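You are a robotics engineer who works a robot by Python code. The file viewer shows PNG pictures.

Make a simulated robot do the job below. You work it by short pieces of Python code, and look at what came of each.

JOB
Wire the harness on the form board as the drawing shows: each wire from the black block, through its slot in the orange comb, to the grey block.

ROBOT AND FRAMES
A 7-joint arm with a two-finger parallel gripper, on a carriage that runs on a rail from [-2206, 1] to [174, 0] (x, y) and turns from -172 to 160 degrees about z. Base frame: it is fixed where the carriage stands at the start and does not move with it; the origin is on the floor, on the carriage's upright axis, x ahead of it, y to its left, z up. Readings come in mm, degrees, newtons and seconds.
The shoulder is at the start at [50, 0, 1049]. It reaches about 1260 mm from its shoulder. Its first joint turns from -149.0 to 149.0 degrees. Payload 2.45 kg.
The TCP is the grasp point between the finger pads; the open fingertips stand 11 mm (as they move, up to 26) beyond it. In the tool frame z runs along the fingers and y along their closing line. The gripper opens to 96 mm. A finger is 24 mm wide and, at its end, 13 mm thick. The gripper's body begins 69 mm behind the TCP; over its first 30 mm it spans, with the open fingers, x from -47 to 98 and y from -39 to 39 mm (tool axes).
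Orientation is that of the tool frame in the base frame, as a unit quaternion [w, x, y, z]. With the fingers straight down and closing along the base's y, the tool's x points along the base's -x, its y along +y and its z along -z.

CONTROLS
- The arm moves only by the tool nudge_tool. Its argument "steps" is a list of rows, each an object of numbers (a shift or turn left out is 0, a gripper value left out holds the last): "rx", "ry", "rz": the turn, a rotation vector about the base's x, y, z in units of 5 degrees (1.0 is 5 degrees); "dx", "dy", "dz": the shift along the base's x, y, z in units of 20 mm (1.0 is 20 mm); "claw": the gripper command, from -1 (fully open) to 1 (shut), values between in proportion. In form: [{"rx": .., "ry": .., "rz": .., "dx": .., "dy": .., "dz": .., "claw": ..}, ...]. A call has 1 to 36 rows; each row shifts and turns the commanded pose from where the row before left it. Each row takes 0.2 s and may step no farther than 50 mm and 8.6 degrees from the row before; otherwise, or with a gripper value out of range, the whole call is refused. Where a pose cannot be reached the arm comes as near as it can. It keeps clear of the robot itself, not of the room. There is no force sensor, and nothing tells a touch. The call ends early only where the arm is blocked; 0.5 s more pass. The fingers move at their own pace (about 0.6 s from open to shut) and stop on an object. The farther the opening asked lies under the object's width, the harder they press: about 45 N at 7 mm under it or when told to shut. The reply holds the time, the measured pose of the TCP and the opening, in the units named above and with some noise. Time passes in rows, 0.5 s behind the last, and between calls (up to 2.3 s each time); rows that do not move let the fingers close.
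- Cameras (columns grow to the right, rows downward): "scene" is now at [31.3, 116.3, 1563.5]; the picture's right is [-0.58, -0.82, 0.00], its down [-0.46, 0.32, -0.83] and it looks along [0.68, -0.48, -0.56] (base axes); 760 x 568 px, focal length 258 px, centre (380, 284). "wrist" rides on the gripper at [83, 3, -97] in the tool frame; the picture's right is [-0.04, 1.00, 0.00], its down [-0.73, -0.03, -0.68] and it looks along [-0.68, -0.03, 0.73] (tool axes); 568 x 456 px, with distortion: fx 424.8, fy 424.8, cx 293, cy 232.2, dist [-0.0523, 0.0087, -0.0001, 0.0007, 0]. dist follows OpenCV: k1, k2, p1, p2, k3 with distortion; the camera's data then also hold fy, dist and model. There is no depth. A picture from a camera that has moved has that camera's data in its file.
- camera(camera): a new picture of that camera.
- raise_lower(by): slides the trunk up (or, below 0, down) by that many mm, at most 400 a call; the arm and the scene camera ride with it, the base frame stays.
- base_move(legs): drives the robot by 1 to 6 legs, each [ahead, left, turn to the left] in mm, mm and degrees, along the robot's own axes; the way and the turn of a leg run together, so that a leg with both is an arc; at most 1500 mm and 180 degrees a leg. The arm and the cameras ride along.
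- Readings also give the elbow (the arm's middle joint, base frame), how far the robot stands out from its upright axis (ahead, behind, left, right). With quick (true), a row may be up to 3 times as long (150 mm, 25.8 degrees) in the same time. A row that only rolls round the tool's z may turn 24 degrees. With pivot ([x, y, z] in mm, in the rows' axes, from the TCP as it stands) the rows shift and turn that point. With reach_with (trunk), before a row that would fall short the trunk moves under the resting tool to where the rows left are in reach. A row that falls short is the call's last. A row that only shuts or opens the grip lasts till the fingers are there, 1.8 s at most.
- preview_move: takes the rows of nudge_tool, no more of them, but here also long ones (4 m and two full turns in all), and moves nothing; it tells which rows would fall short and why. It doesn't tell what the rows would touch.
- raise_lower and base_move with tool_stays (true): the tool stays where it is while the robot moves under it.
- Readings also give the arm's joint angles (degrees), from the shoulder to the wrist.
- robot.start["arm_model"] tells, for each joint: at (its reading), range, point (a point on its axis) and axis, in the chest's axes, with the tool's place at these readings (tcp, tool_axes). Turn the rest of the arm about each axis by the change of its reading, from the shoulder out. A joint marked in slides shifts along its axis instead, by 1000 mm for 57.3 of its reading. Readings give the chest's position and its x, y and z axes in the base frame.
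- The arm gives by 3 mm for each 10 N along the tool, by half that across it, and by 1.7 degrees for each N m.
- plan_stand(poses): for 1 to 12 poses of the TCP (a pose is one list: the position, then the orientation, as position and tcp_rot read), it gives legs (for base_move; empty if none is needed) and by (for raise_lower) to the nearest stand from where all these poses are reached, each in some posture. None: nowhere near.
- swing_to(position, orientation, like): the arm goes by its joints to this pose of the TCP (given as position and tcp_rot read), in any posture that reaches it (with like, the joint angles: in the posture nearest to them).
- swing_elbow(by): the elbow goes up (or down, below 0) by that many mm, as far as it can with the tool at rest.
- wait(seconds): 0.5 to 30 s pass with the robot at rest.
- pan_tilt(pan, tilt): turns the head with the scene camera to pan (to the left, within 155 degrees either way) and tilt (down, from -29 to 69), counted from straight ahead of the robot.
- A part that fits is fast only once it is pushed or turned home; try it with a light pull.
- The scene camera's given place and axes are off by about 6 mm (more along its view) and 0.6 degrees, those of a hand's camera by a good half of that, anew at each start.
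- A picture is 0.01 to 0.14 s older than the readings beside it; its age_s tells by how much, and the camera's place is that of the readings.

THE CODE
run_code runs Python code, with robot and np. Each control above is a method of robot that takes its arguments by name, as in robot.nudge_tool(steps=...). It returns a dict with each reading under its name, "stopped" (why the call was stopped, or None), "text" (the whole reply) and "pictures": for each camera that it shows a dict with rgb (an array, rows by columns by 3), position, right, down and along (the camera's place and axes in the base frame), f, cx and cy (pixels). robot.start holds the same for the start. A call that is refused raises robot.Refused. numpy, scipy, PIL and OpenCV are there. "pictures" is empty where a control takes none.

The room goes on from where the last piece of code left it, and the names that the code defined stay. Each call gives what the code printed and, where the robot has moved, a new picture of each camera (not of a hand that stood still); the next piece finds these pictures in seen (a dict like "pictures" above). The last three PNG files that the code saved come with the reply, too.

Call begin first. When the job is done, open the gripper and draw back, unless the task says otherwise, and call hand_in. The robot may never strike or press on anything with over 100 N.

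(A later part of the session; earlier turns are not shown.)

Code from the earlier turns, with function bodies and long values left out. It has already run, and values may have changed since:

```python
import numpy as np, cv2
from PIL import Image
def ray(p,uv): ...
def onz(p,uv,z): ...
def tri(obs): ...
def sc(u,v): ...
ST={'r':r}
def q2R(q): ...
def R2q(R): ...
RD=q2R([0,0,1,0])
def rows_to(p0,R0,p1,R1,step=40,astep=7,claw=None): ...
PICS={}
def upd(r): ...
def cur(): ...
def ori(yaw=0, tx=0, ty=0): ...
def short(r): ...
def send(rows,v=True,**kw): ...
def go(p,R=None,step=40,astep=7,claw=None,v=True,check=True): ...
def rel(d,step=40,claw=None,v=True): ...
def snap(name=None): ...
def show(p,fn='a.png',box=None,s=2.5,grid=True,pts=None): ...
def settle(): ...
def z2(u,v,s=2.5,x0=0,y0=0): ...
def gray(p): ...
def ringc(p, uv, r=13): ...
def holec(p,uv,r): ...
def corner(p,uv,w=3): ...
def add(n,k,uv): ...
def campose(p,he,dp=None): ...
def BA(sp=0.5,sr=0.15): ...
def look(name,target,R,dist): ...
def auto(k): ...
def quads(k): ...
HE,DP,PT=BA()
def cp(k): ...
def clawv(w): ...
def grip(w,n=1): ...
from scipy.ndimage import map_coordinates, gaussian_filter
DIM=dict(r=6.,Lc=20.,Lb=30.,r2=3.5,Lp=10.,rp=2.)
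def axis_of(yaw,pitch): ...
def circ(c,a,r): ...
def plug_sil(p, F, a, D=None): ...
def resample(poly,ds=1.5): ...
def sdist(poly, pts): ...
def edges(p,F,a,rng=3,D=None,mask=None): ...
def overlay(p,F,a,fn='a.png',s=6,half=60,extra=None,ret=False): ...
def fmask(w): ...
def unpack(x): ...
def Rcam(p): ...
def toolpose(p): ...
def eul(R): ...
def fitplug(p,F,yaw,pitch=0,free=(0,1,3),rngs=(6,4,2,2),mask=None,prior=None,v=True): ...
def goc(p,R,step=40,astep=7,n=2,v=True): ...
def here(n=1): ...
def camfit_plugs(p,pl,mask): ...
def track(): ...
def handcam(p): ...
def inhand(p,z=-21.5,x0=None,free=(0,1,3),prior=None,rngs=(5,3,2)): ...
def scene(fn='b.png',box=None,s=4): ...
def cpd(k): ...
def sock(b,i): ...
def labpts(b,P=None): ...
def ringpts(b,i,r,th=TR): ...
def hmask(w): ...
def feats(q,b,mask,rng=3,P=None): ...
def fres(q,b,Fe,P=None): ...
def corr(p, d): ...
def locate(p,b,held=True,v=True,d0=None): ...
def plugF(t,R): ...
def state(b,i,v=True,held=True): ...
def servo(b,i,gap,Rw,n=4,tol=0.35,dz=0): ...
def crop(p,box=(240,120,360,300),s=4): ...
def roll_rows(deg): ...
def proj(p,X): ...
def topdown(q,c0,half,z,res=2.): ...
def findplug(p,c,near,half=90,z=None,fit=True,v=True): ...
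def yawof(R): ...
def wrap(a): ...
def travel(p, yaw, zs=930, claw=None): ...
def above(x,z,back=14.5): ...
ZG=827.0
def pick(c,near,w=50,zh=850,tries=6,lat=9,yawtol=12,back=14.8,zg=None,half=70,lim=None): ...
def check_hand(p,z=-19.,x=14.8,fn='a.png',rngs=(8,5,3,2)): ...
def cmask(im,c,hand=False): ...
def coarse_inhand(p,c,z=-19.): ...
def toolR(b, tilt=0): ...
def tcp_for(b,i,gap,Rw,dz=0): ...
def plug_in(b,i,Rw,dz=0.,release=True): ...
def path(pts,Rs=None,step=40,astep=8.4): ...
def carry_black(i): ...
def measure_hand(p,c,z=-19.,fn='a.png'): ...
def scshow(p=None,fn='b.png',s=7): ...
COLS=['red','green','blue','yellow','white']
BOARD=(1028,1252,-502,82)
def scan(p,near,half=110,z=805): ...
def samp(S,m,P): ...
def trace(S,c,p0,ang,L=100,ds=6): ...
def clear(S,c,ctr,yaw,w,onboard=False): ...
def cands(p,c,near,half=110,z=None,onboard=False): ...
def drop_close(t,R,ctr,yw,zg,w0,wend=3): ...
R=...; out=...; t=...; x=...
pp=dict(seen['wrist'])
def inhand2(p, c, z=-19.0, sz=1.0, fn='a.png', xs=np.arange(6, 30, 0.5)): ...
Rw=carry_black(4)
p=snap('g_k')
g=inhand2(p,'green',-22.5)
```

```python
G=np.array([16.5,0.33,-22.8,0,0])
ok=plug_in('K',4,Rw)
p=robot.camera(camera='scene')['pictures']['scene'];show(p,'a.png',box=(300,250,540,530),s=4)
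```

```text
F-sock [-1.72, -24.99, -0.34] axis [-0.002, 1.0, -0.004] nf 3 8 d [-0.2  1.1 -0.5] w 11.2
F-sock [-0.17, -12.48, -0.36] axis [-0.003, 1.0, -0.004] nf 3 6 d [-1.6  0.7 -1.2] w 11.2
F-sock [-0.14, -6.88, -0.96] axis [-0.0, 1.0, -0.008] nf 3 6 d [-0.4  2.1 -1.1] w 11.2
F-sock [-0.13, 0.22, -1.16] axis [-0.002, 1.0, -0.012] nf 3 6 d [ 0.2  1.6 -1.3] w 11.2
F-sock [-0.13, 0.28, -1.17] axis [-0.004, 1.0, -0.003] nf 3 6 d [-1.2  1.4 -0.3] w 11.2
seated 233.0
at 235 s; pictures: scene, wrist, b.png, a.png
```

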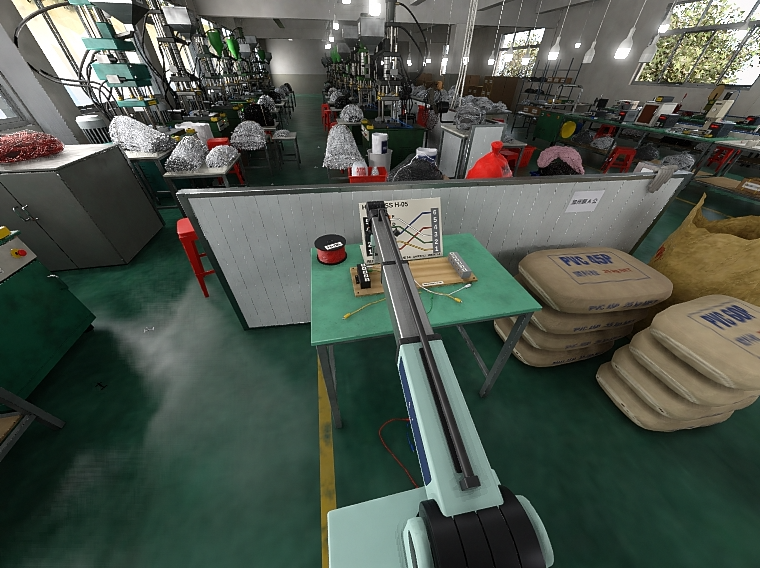

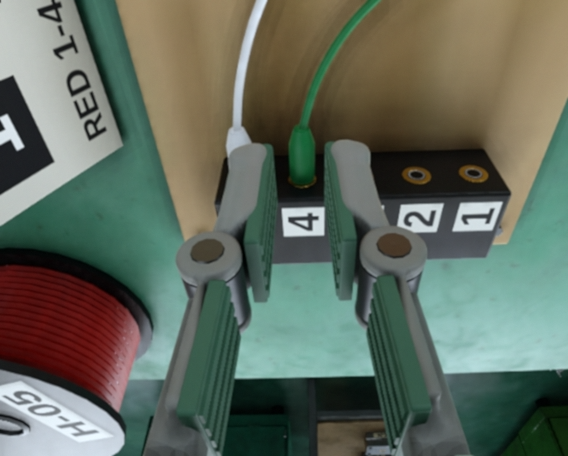

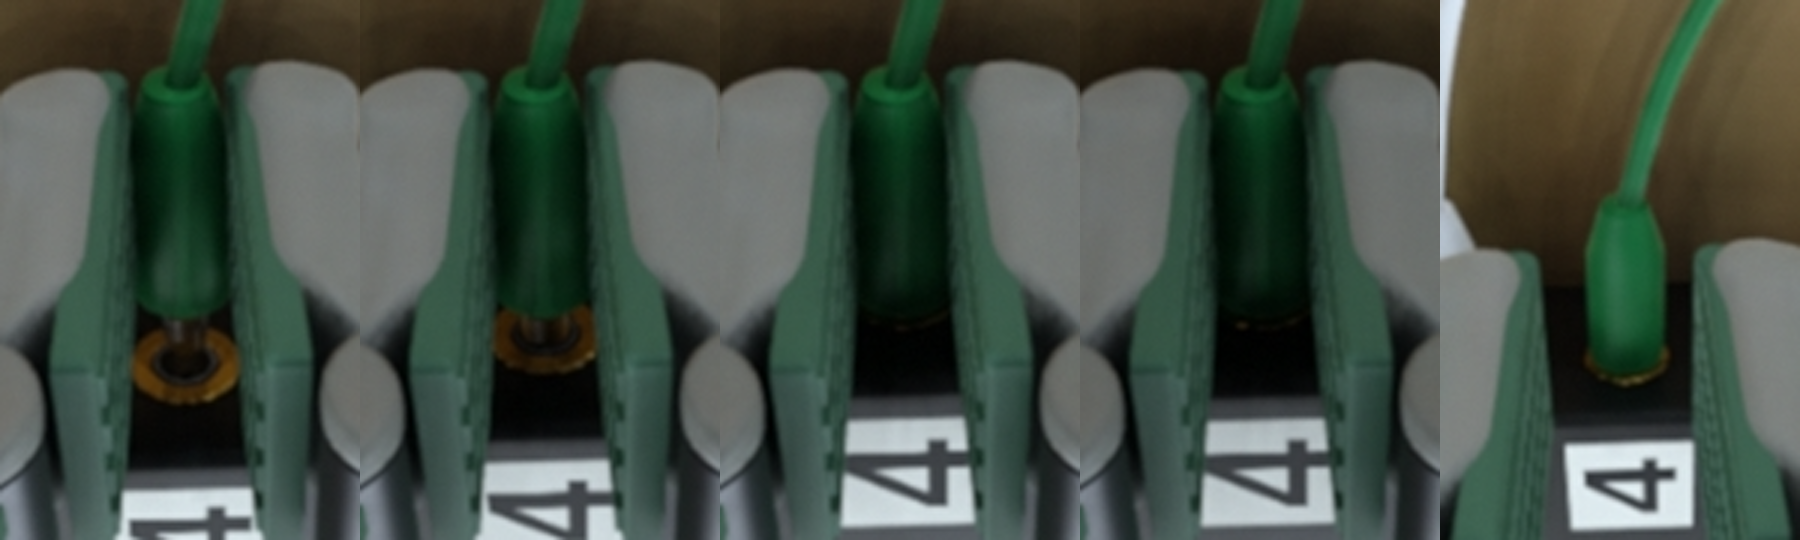

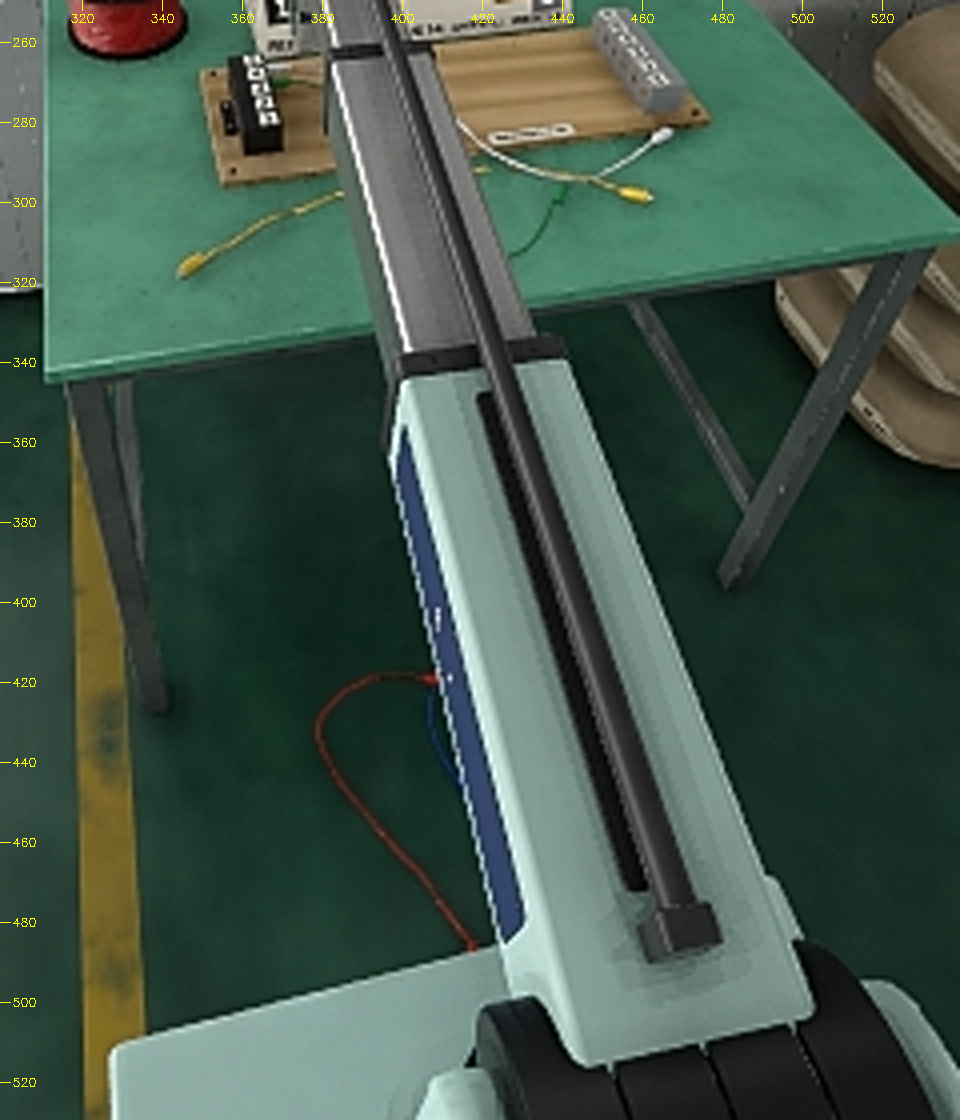

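```python
def catch(c,near,tries=7,zh=853,zg=None,z=None,onboard=False,half=110,wmin=22,yawlim=(-170,155),maxd=30):
    zg=zg or ZG
    for k in range(tries):
        p=snap('last');t,R=toolpose(p);x,S,out=cands(p,c,near,half=half,z=z,onboard=onboard)
        if x is None:
            print('not seen')
            if t[2]<zh+40:
                send(rows_to(t,R,t-axis_of(yawof(R),0)*40+[0,0,70],R,step=45,claw=-1.0),v=False);continue
            return None
        near=x[:2];good=[o for o in out if o[3]>=wmin]
        print(ST['r']['time_s'],x,[(o[0],o[3]) for o in out[:9]])
        o=good[0] if good else out[0]
        y0=yawof(R);yw=wrap(o[2]);ctr=o[1]
        if not yawlim[0]<yw<yawlim[1]: print('yaw',yw);return None
        if good and np.linalg.norm(ctr-t[:2])<maxd and abs(yw-y0)<17 and t[2]<zh+15:
            r=drop_close(t,R,ctr,yw,zg,o[3],0 if o[0]>0 else 3);w=r['grip_width'];p=snap('grip')
            if w>2.2: return p
            print('missed');send([dict(claw=clawv(30))]+rows_to([0,0,0],RD,[0,0,zh-zg],RD,step=30,claw=clawv(56)),v=False);continue
        rows=[]
        if abs(yw-y0)>50: rows+=roll_rows(yw-y0);R=ori(yw)
        send(rows+rows_to(t,R,np.r_[ctr,zh],ori(yw),step=48,astep=8.5,claw=clawv(60)),v=False)
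    return None
path([[1080,20,925],[945,90,890]],[None,ori(110)],step=48);send([dict(claw=clawv(70))],v=False)
p=catch('yellow',(925,130))
if p is not None and 10.5<ST['r']['grip_width']<13.5: g=inhand2(p,'yellow',-19)
```

```text
pos [945.2, 89.3, 888.9] q [0.004, 0.818, -0.575, 0.001] w 16.0 j [-7.3, 94.4, 7.8, 7.8, -0.4, -94.8, -102.6] stopped None
not seen
not seen
at 244 s; pictures: scene, wrist
```

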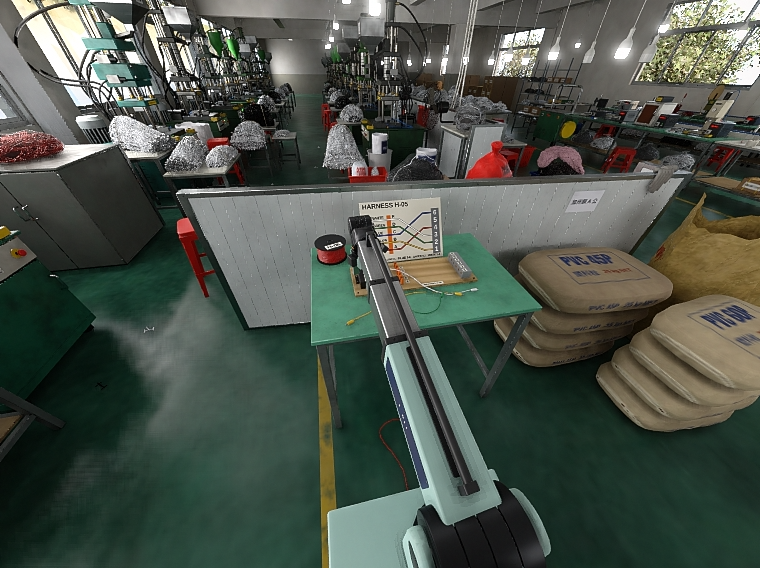

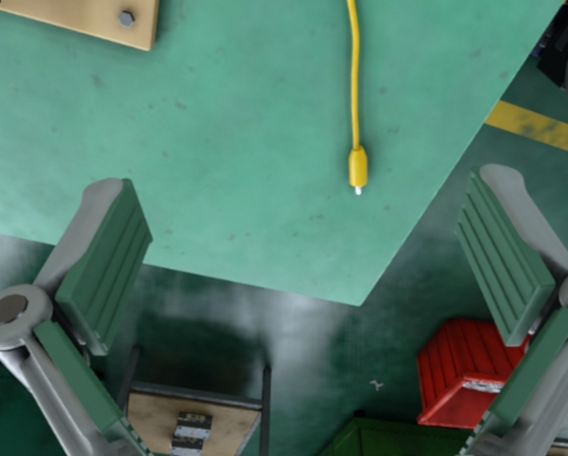

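```python
p=PICS['last'];print(p['rgb'][165,346:372]);print(p['rgb'][80,348:362])
hsv=cv2.cvtColor(p['rgb'],cv2.COLOR_RGB2HSV);print(hsv[165,348:368].T);print(hsv[20,20:140:20].T, hsv[115,500:560:10].T)
for k,uv in [('P1',(211,207)),('w_k1',(400,100)),('w_k1',(400,220)),('B2',(300,100)),('A2',(300,150)),('v1',(50,100))]:
    print(k,cv2.cvtColor(PICS[k]['rgb'],cv2.COLOR_RGB2HSV)[uv[1],uv[0]])
_cm2=cmask
def cmask(im,c,hand=False):
    if c=='yellow':
        h=cv2.cvtColor(np.ascontiguousarray(im),cv2.COLOR_RGB2HSV).astype(int)
        return (h[...,0]>=21)&(h[...,0]<=36)&(h[...,1]>115)&(h[...,2]>(45 if hand else 90))|((h[...,0]>=23)&(h[...,0]<=36)&(h[...,1]>80)&(h[...,2]>190))
    return _cm2(im,c,hand)
for k in ['last','v1','P1','P3']: print(findplug(PICS[k],'yellow',(925,130),half=110,fit=False))
Image.fromarray(np.hstack([cmask(PICS[k]['rgb'],'yellow') for k in ['last','v1','w_k1']]).astype(np.uint8)*255).save('a.png')
```

```text
[[253 233 116]
 [255 240 126]
 [255 235 120]
 [246 222  97]
 [237 210  74]
 [232 204  58]
 [226 198  46]
 [223 194  42]
 [217 187  35]
 [212 182  31]
 [209 178  29]
 [206 176  30]
 [204 175  33]
 [201 174  37]
 [190 167  44]
 [161 148  52]
 [107 112  50]
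 [ 66  90  56]
 [ 57  92  72]
 [ 58  99  83]
 [ 59 104  88]
 [ 62 109  93]
 [ 65 117 100]
 [ 70 124 106]
 [ 73 129 111]
 [ 76 135 116]]
[[191 196 119]
 [238 226 119]
 [244 223  95]
 [232 208  70]
 [211 190  56]
 [188 176  63]
 [151 154  75]
 [107 132  85]
 [ 80 122  95]
 [ 69 120 101]
 [ 65 119 102]
 [ 67 122 104]
 [ 74 130 112]
 [ 74 133 114]]
[[ 26  25  25  25  25  25  25  25  25  25  25  25  25  26  32  51  73  78  79  80]
 [135 154 175 191 203 207 214 218 220 218 214 208 196 173 141  96  97 106 110 110]
 [255 246 237 232 226 223 217 212 209 206 204 201 190 161 112  90  92  99 104 109]]
[[ 80  30  19  20  21  96]
 [ 94  42  84  89  75   9]
 [144 194 188 186 203 147]] [[ 26  25  27  26  28  80]
 [170 167 155 158 122 105]
 [165 159 133 137 127  78]]
P1 [ 25 199 195]
w_k1 [ 20 100 133]
w_k1 [ 21 116  66]
B2 [ 19  89 167]
A2 [ 20  97 129]
v1 [ 20  84 152]
[888.3 130.2 807.5 119.9   0. ]
[920.5 120.5 807.5 118.2   0. ]
[1018.6  128.1  807.5   85.6    0. ]
[1017.6  130.1  807.5   86.2    0. ]
at 244 s; pictures: a.png
```

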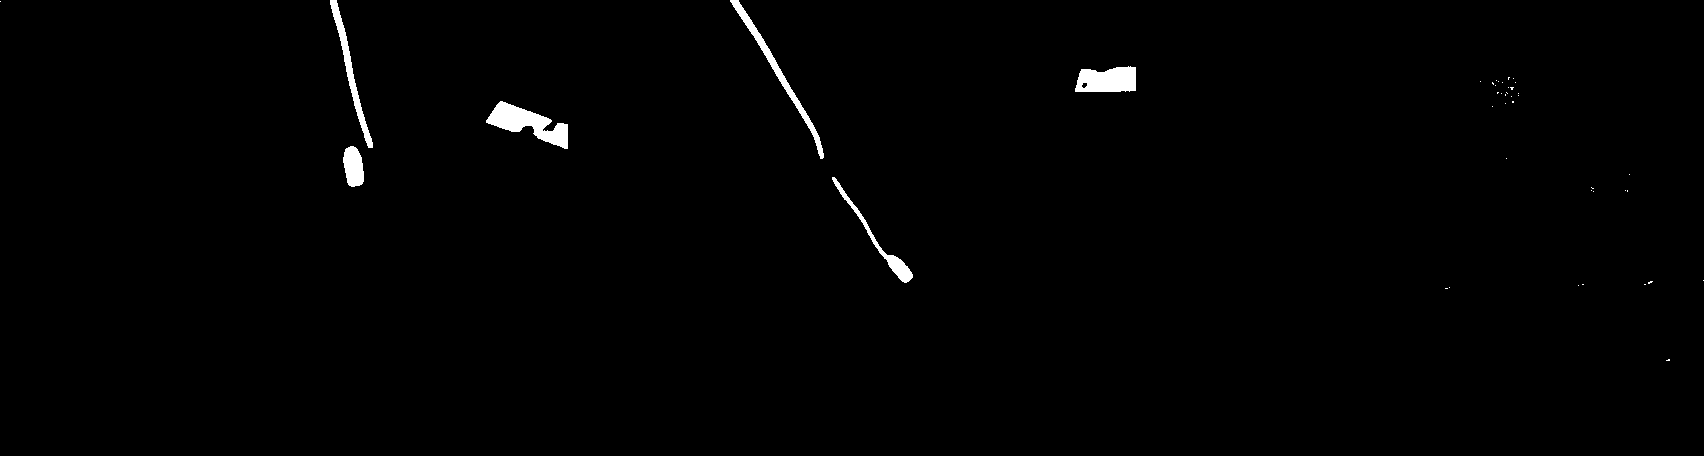

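```python
_cm3=cmask
def cmask(im,c,hand=False):
    if c in('red','blue'):
        h=cv2.cvtColor(np.ascontiguousarray(im),cv2.COLOR_RGB2HSV).astype(int);H,S_,V=h[...,0],h[...,1],h[...,2]
        if c=='red': return ((H<=6)|(H>=170))&(S_>70)&(V>40)
        return (H>=103)&(H<=122)&(S_>85)&(V>45)
    return _cm3(im,c,hand)
p=catch('yellow',(890,130))
if p is not None and 10.5<ST['r']['grip_width']<13.5: g=inhand2(p,'yellow',-19)
```

```text
242.9 [941.9 150.2 807.5 114.3   0. ] [(0, 56), (28, 56), (34, 56), (40, 56), (46, 56), (52, 56), (58, 56), (64, 56), (70, 56)]
not seen
not seen
at 251 s; pictures: scene, wrist
```

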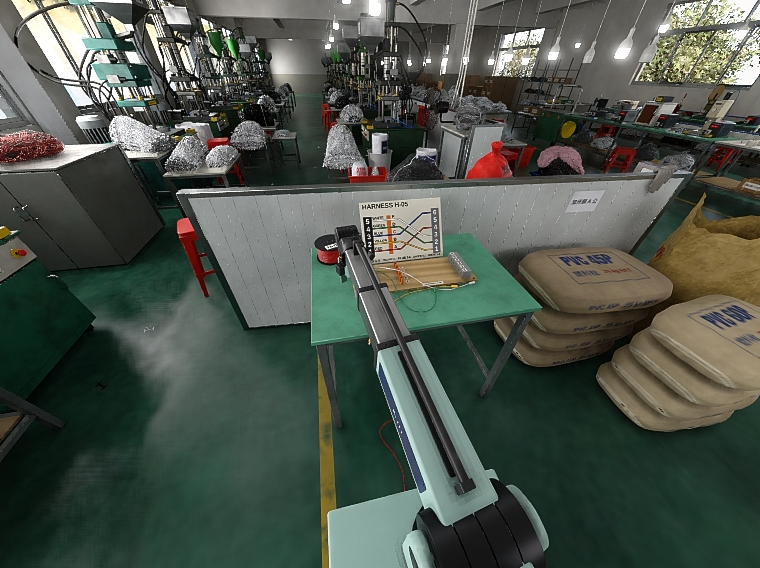

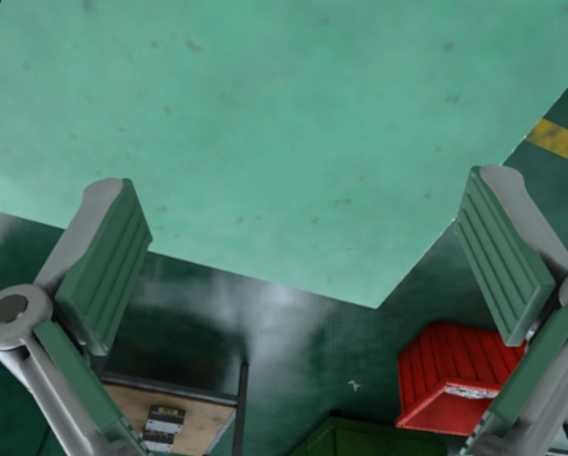

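```python
def wire_cands(p,c,near,half=130,z=804,onboard=False,xmin=850):
    S=scan(p,near,half,z);m=S['M'][c];P=np.stack([S['X'][m],S['Y'][m]],1);out=[]
    if len(P)<50: return S,out
    P=P[::2];cells=np.unique(np.round(P/9).astype(int),axis=0,return_index=True)[1]
    C=P[cells];C=C[C[:,0]>xmin];C=C[np.argsort(np.linalg.norm(C-np.array(near[:2]),axis=1))][:30]
    for c0 in C:
        Q=P[np.linalg.norm(P-c0,axis=1)<14]
        if len(Q)<90 or len(Q)>420: continue
        ev,V=np.linalg.eigh(np.cov(Q.T))
        if ev[0]>5 or ev[1]<40: continue
        ctr=Q.mean(0);yw=np.degrees(np.arctan2(V[1,1],V[0,1]));w=0
        for w_ in (56,40,26):
            if clear(S,c,ctr,yw,w_,onboard): w=w_;break
        if w: out.append((np.linalg.norm(ctr-np.array(near[:2]))+(56-w)*1.2,ctr,yw,w))
    return S,sorted(out,key=lambda o:o[0])
def catch_wire(c,near,hint,tries=6,zh=853,zg=None,z=804,onboard=False,xmin=850,maxd=35):
    zg=zg or ZG
    for k in range(tries):
        p=snap('last');t,R=toolpose(p);S,out=wire_cands(p,c,near,z=z,onboard=onboard,xmin=xmin)
        if not out: print('no free stretch seen');return None
        _,ctr,yw,w=out[0];yw=hint+(yw-hint+90)%180-90;y0=yawof(R);hint=yw;print(ST['r']['time_s'],ctr,round(yw),w)
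        yw=float(np.clip(yw,-165,160))
        if np.linalg.norm(ctr-t[:2])<maxd and abs(yw-y0)<17 and t[2]<zh+15:
            r=drop_close(t,R,ctr,yw,zg,w,0);p=snap('grip')
            if r['grip_width']>1.5: return p
            print('missed');send([dict(claw=clawv(30))]+rows_to([0,0,0],RD,[0,0,zh-zg],RD,step=30,claw=clawv(56)),v=False);continue
        near=ctr;rows=[]
        if abs(yw-y0)>50: rows+=roll_rows(yw-y0);R=ori(yw)
        send(rows+rows_to(t,R,np.r_[ctr,zh],ori(yw),step=48,astep=8.5,claw=clawv(70)),v=False)
    return None
t,R=cur();send(rows_to(t,R,[950,-90,925],ori(130),step=49),v=False)
p=catch_wire('yellow',(880,-20),135)
show(PICS['last'],'a.png',s=1.5)
```

```text
255.6 [886.2 -11.8] 147 56
257.7 [876.3 -33.1] 150 56
pos [876.5, -33.9, 825.3] q [-0.002, 0.965, -0.261, -0.002] w 0.0 j [3.1, 89.5, 5.6, 5.6, 0.4, -89.8, -152.8] stopped None
missed
262.8 [849.4 -95.9] 146 56
264.8 [ 849.5 -110.9] 142 56
pos [850.6, -111.4, 828.9] q [0.001, 0.947, -0.322, 0.001] w 1.1 j [10.0, 89.7, 5.1, 5.1, -0.1, -89.5, -152.6] stopped None
missed
269.2 [ 849.3 -140.6] 145 56
pos [849.3, -141.7, 828.6] q [0.001, 0.954, -0.299, 0.001] w 0.0 j [12.7, 89.6, 5.3, 5.3, -0.1, -89.6, -158.0] stopped None
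missed
274.0 [ 849.9 -189.4] 152 56
at 276 s; pictures: scene, wrist, a.png
```

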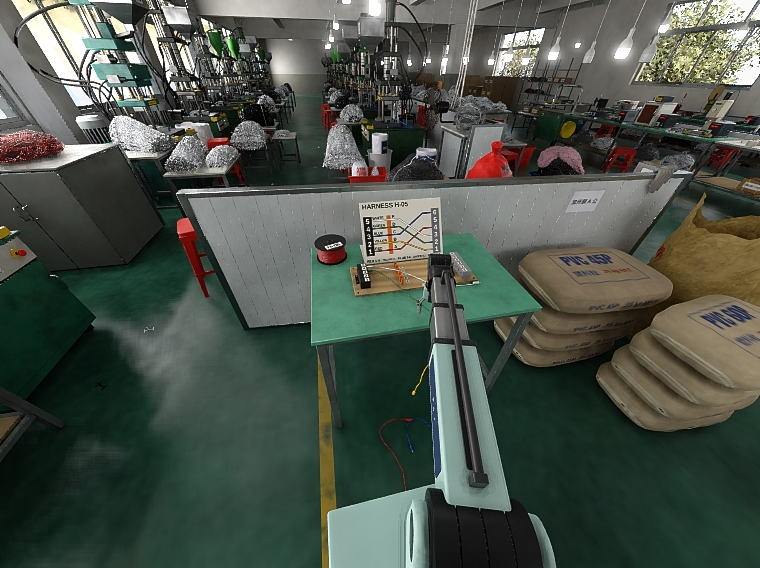

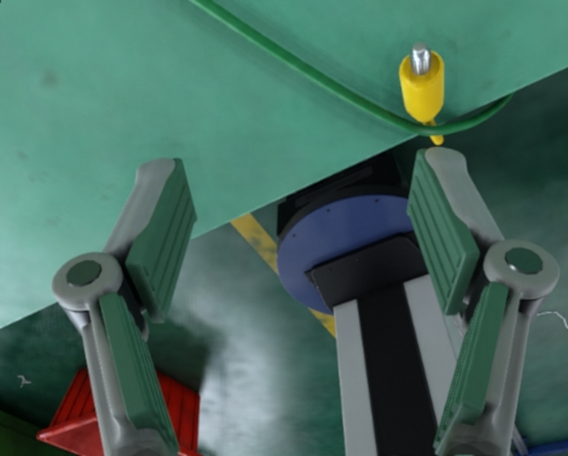

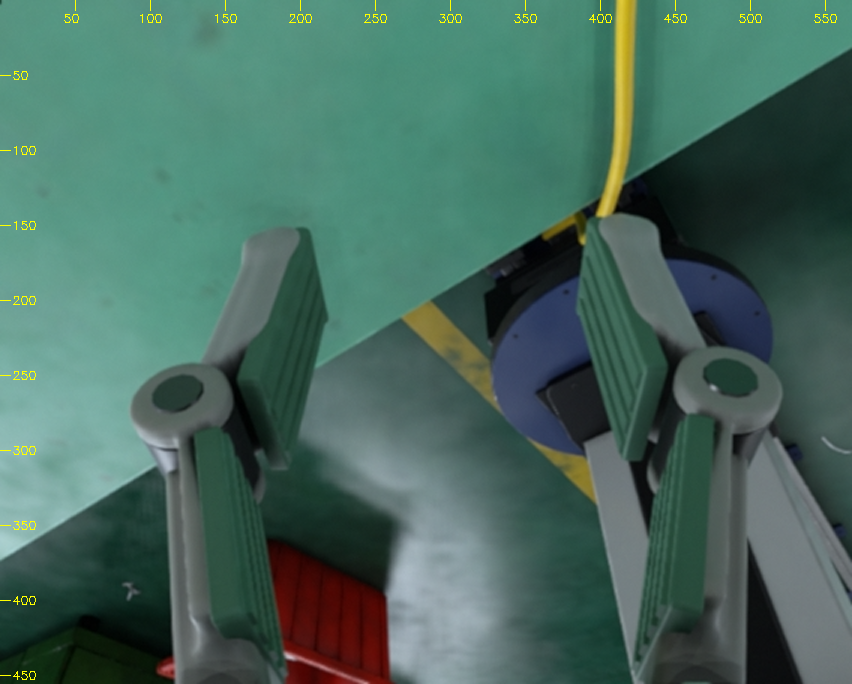

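```python
q=campose(seen['wrist'],HE);X=onz(q,(422,92),811);t,R=toolpose(seen['wrist'])
tg=np.r_[X[:2],ZG+1.5]
rows=rows_to(t,R,np.r_[tg[:2],848],R,step=49,claw=clawv(50))+[dict(dz=float((tg[2]-848)/20))]+[dict(dz=0.,claw=1.0),dict(claw=1.0)]
r=send(rows);print(X,t)
p=snap('grip');show(p,'a.png',s=2)
```

```text
pos [847.7, -233.9, 829.7] q [-0.001, 0.971, -0.241, 0.001] w 12.0 j [20.4, 89.7, 5.9, 6.0, 0.1, -89.6, -172.5] stopped None
[ 846.7 -236.1  811. ] [ 850.3 -190.6  854.4]
at 282 s; pictures: scene, wrist, a.png
```

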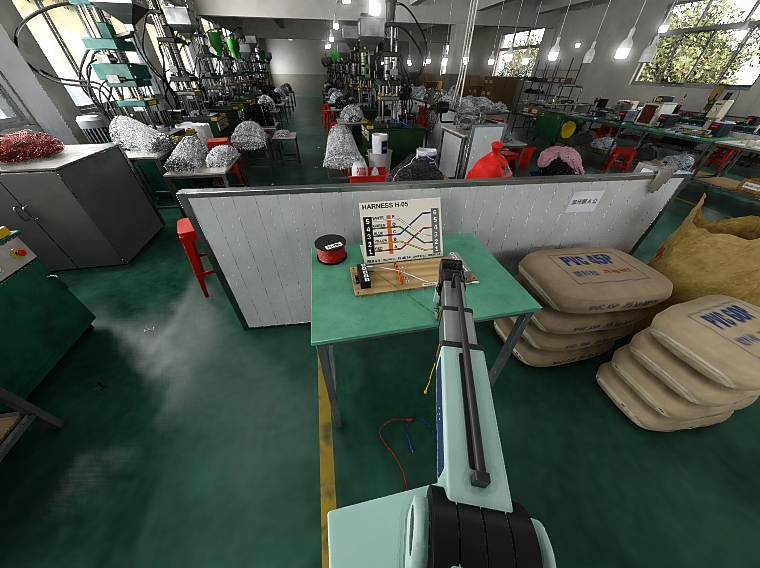

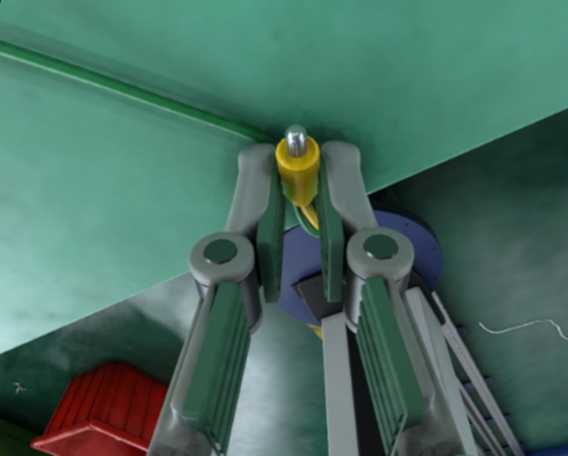

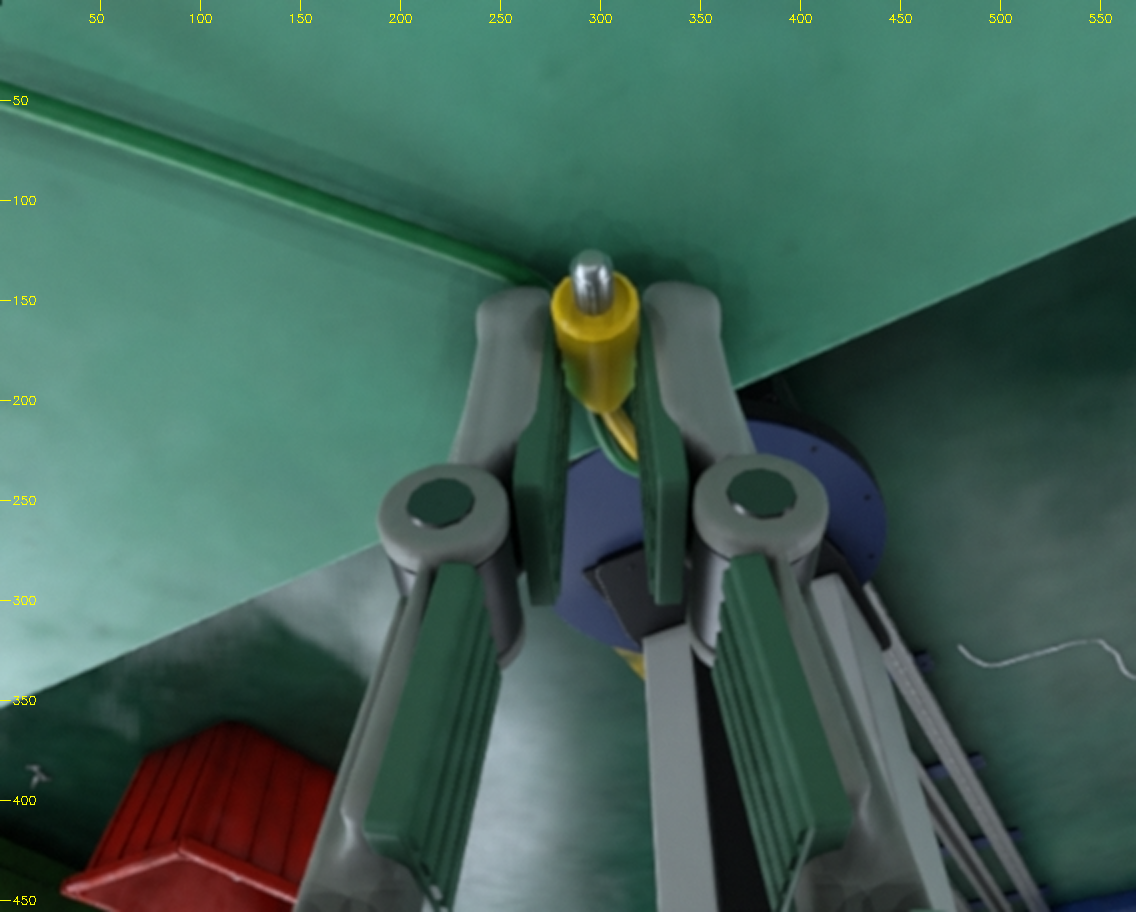

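```python
t,R=cur()
path([t+[0,0,25],t+[-40,0,60],[730,-215,930]],[None,None,ori(140)],step=25)
p=snap('hang');show(p,'a.png',s=2)
p=robot.camera(camera='scene')['pictures']['scene'];show(p,'b.png',box=(320,240,540,500),s=4)
```

```text
pos [826.9, -234.0, 869.5] q [0.001, 0.969, -0.245, 0.0] w 12.0 j [21.0, 93.3, 5.4, 5.5, -0.2, -93.4, -172.5] stopped None
at 288 s; pictures: scene, wrist, a.png, b.png
```

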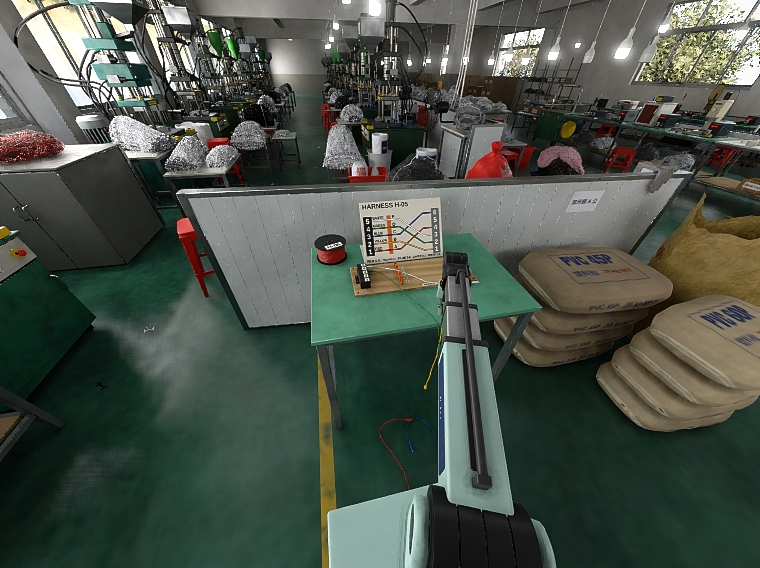

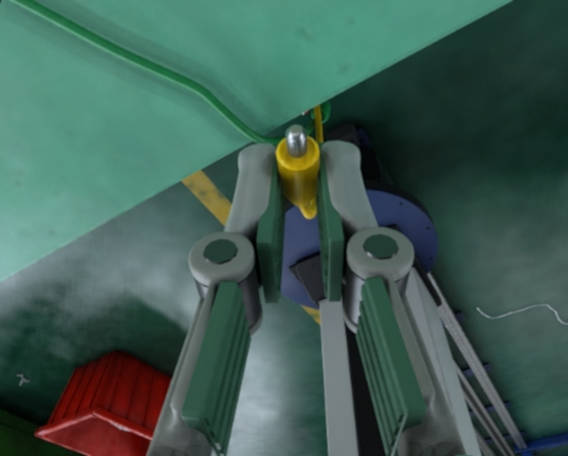

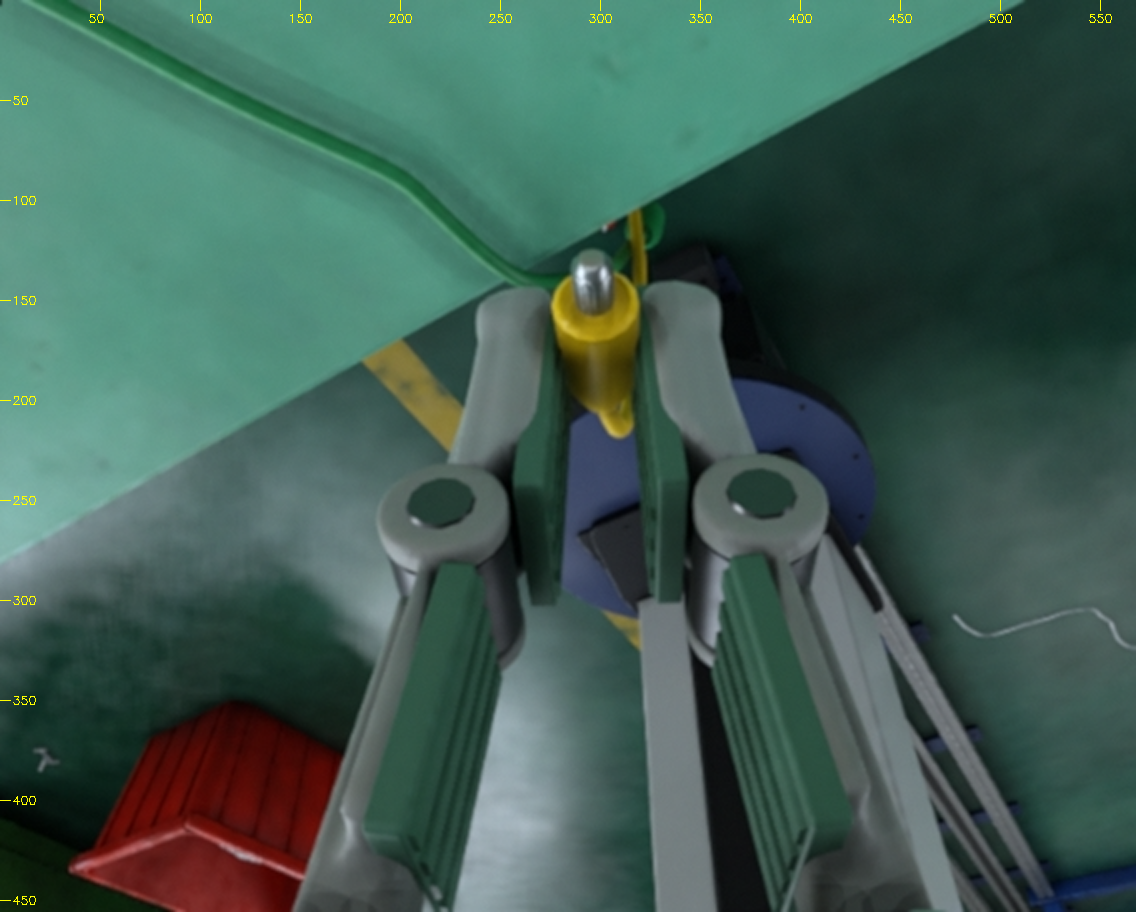

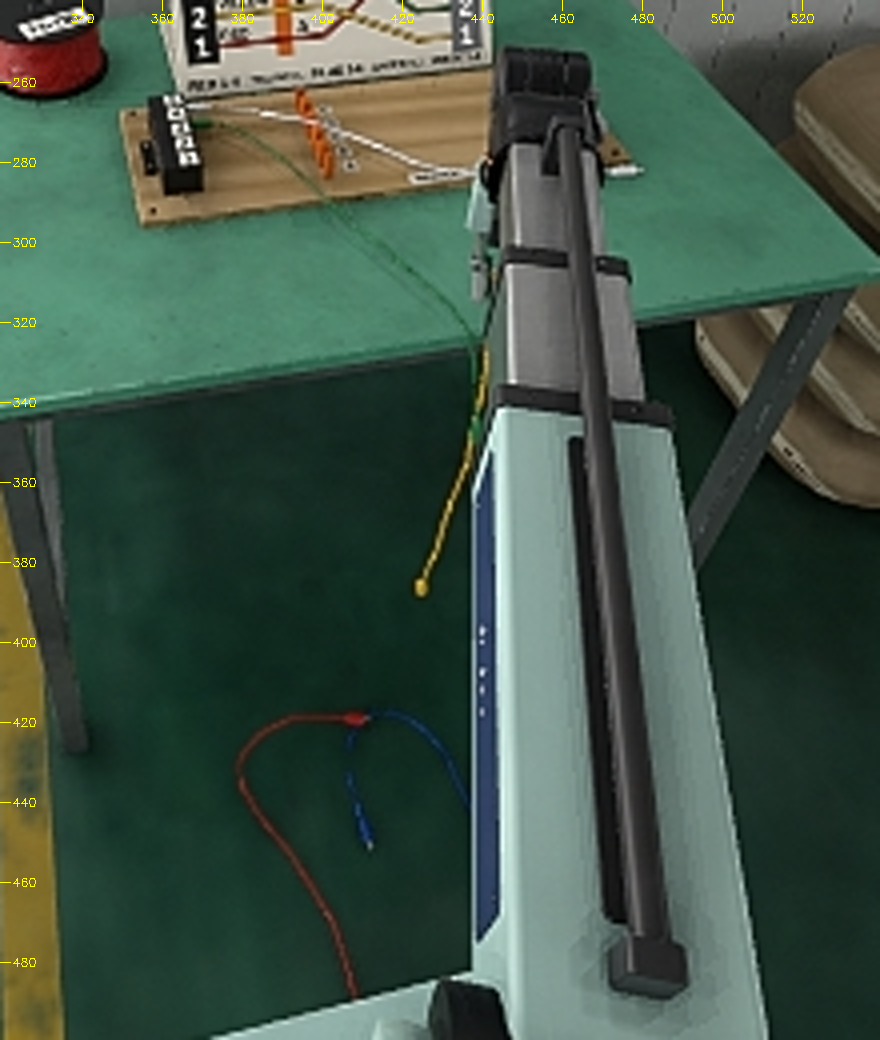

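```python
t,R=cur()
path([t+[-20,-5,20],[750,-240,940],[740,-120,960]],[ori(135),ori(110),ori(60)],step=25)
send(rows_to([0,0,0],ori(60),[0,0,0],ori(-60),astep=8))
settle();p=snap('hang2');show(p,'a.png',box=(220,90,380,260),s=6)
p=robot.camera(camera='scene')['pictures']['scene'];show(p,'b.png',box=(320,240,540,500),s=4)
```

```text
pos [739.8, -119.1, 960.5] q [-0.002, -0.5, 0.866, 0.001] w 12.0 j [13.0, 103.6, 2.5, 2.5, 0.0, -103.7, -73.0] stopped None
pos [741.7, -119.5, 961.5] q [0.001, 0.5, 0.866, 0.002] w 12.0 j [13.0, 103.6, 2.5, 2.5, 0.0, -103.4, 47.0] stopped None
at 300 s; pictures: scene, wrist, a.png, b.png
```

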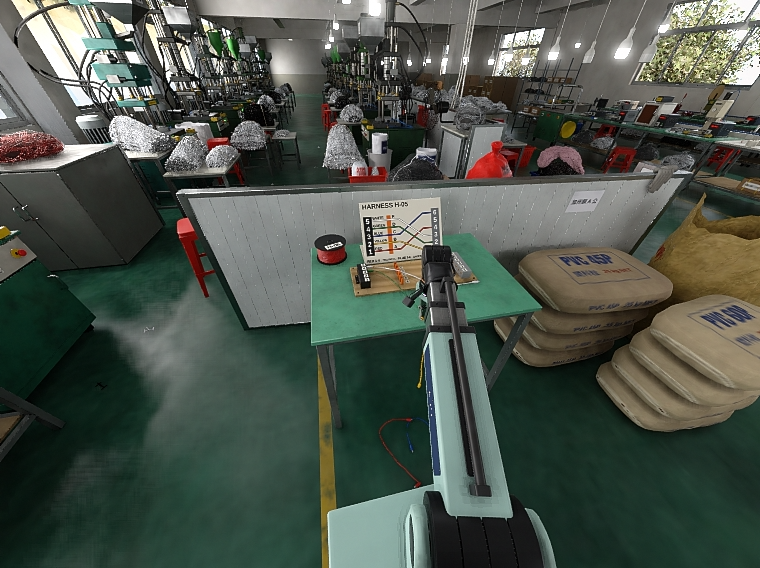

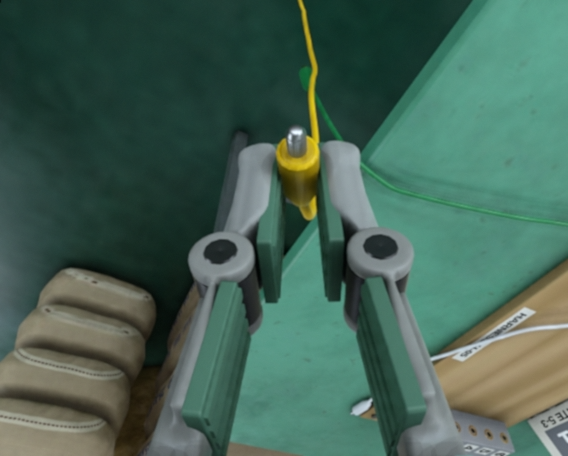

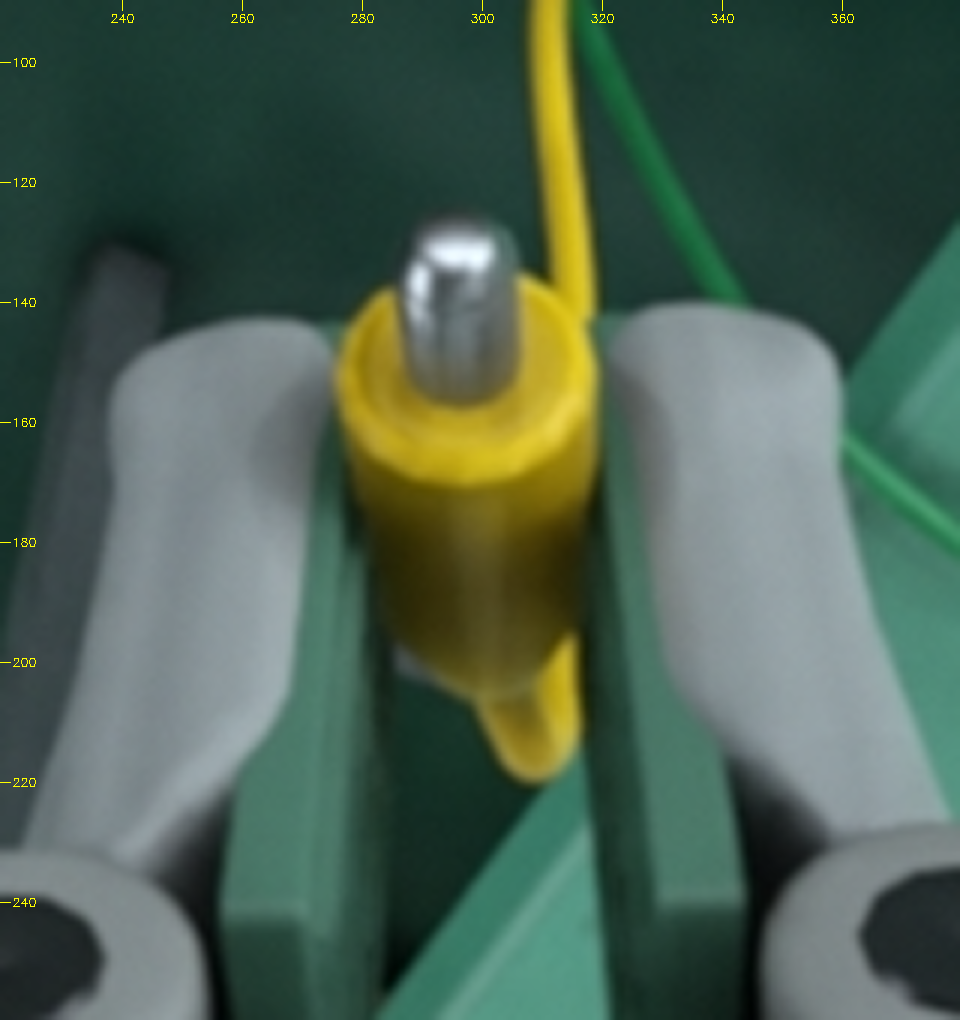

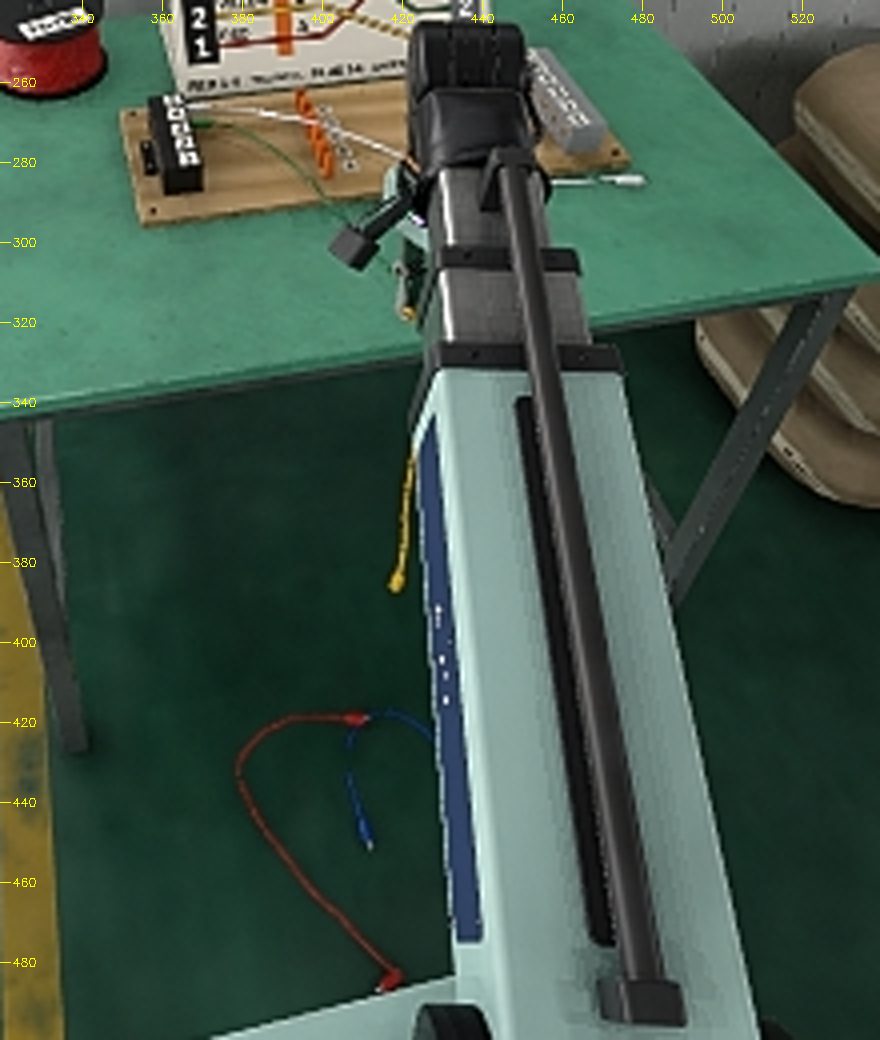

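```python
DIM.update(rp=2.4)
h=handcam(PICS['hang2'])
m=np.zeros((456,568),np.uint8);m[168:198]=1;m[:,:274]=1;m[:,322:]=1
g=fitplug(h,[-10,0.27,-9],180,20,free=(0,1,2,3,4),mask=m,prior=[20,.3,20,1,20],rngs=(10,8,5,3,2))
overlay(h,g[:3],axis_of(*g[3:]),fn='c.png')
path([[750,30,960],[950,20,950],[1090,-20,920],[1072,-42,880]],[None,ori(-110),ori(-100),ori(-90)],step=25)
p=snap('y_n0');show(p,'a.png',s=2)
p=robot.camera(camera='scene')['pictures']['scene'];show(p,'b.png',box=(320,240,540,500),s=4)
```

```text
plug [2.89, 2.73, -28.51, 163.07, -8.53] n 55 18 rms 2.75
pos [1071.9, -40.8, 879.2] q [0.001, 0.71, 0.704, 0.001] w 12.0 j [2.8, 93.2, 11.2, 11.2, 0.0, -93.0, 87.6] stopped None
at 310 s; pictures: scene, wrist, c.png, a.png, b.png
```

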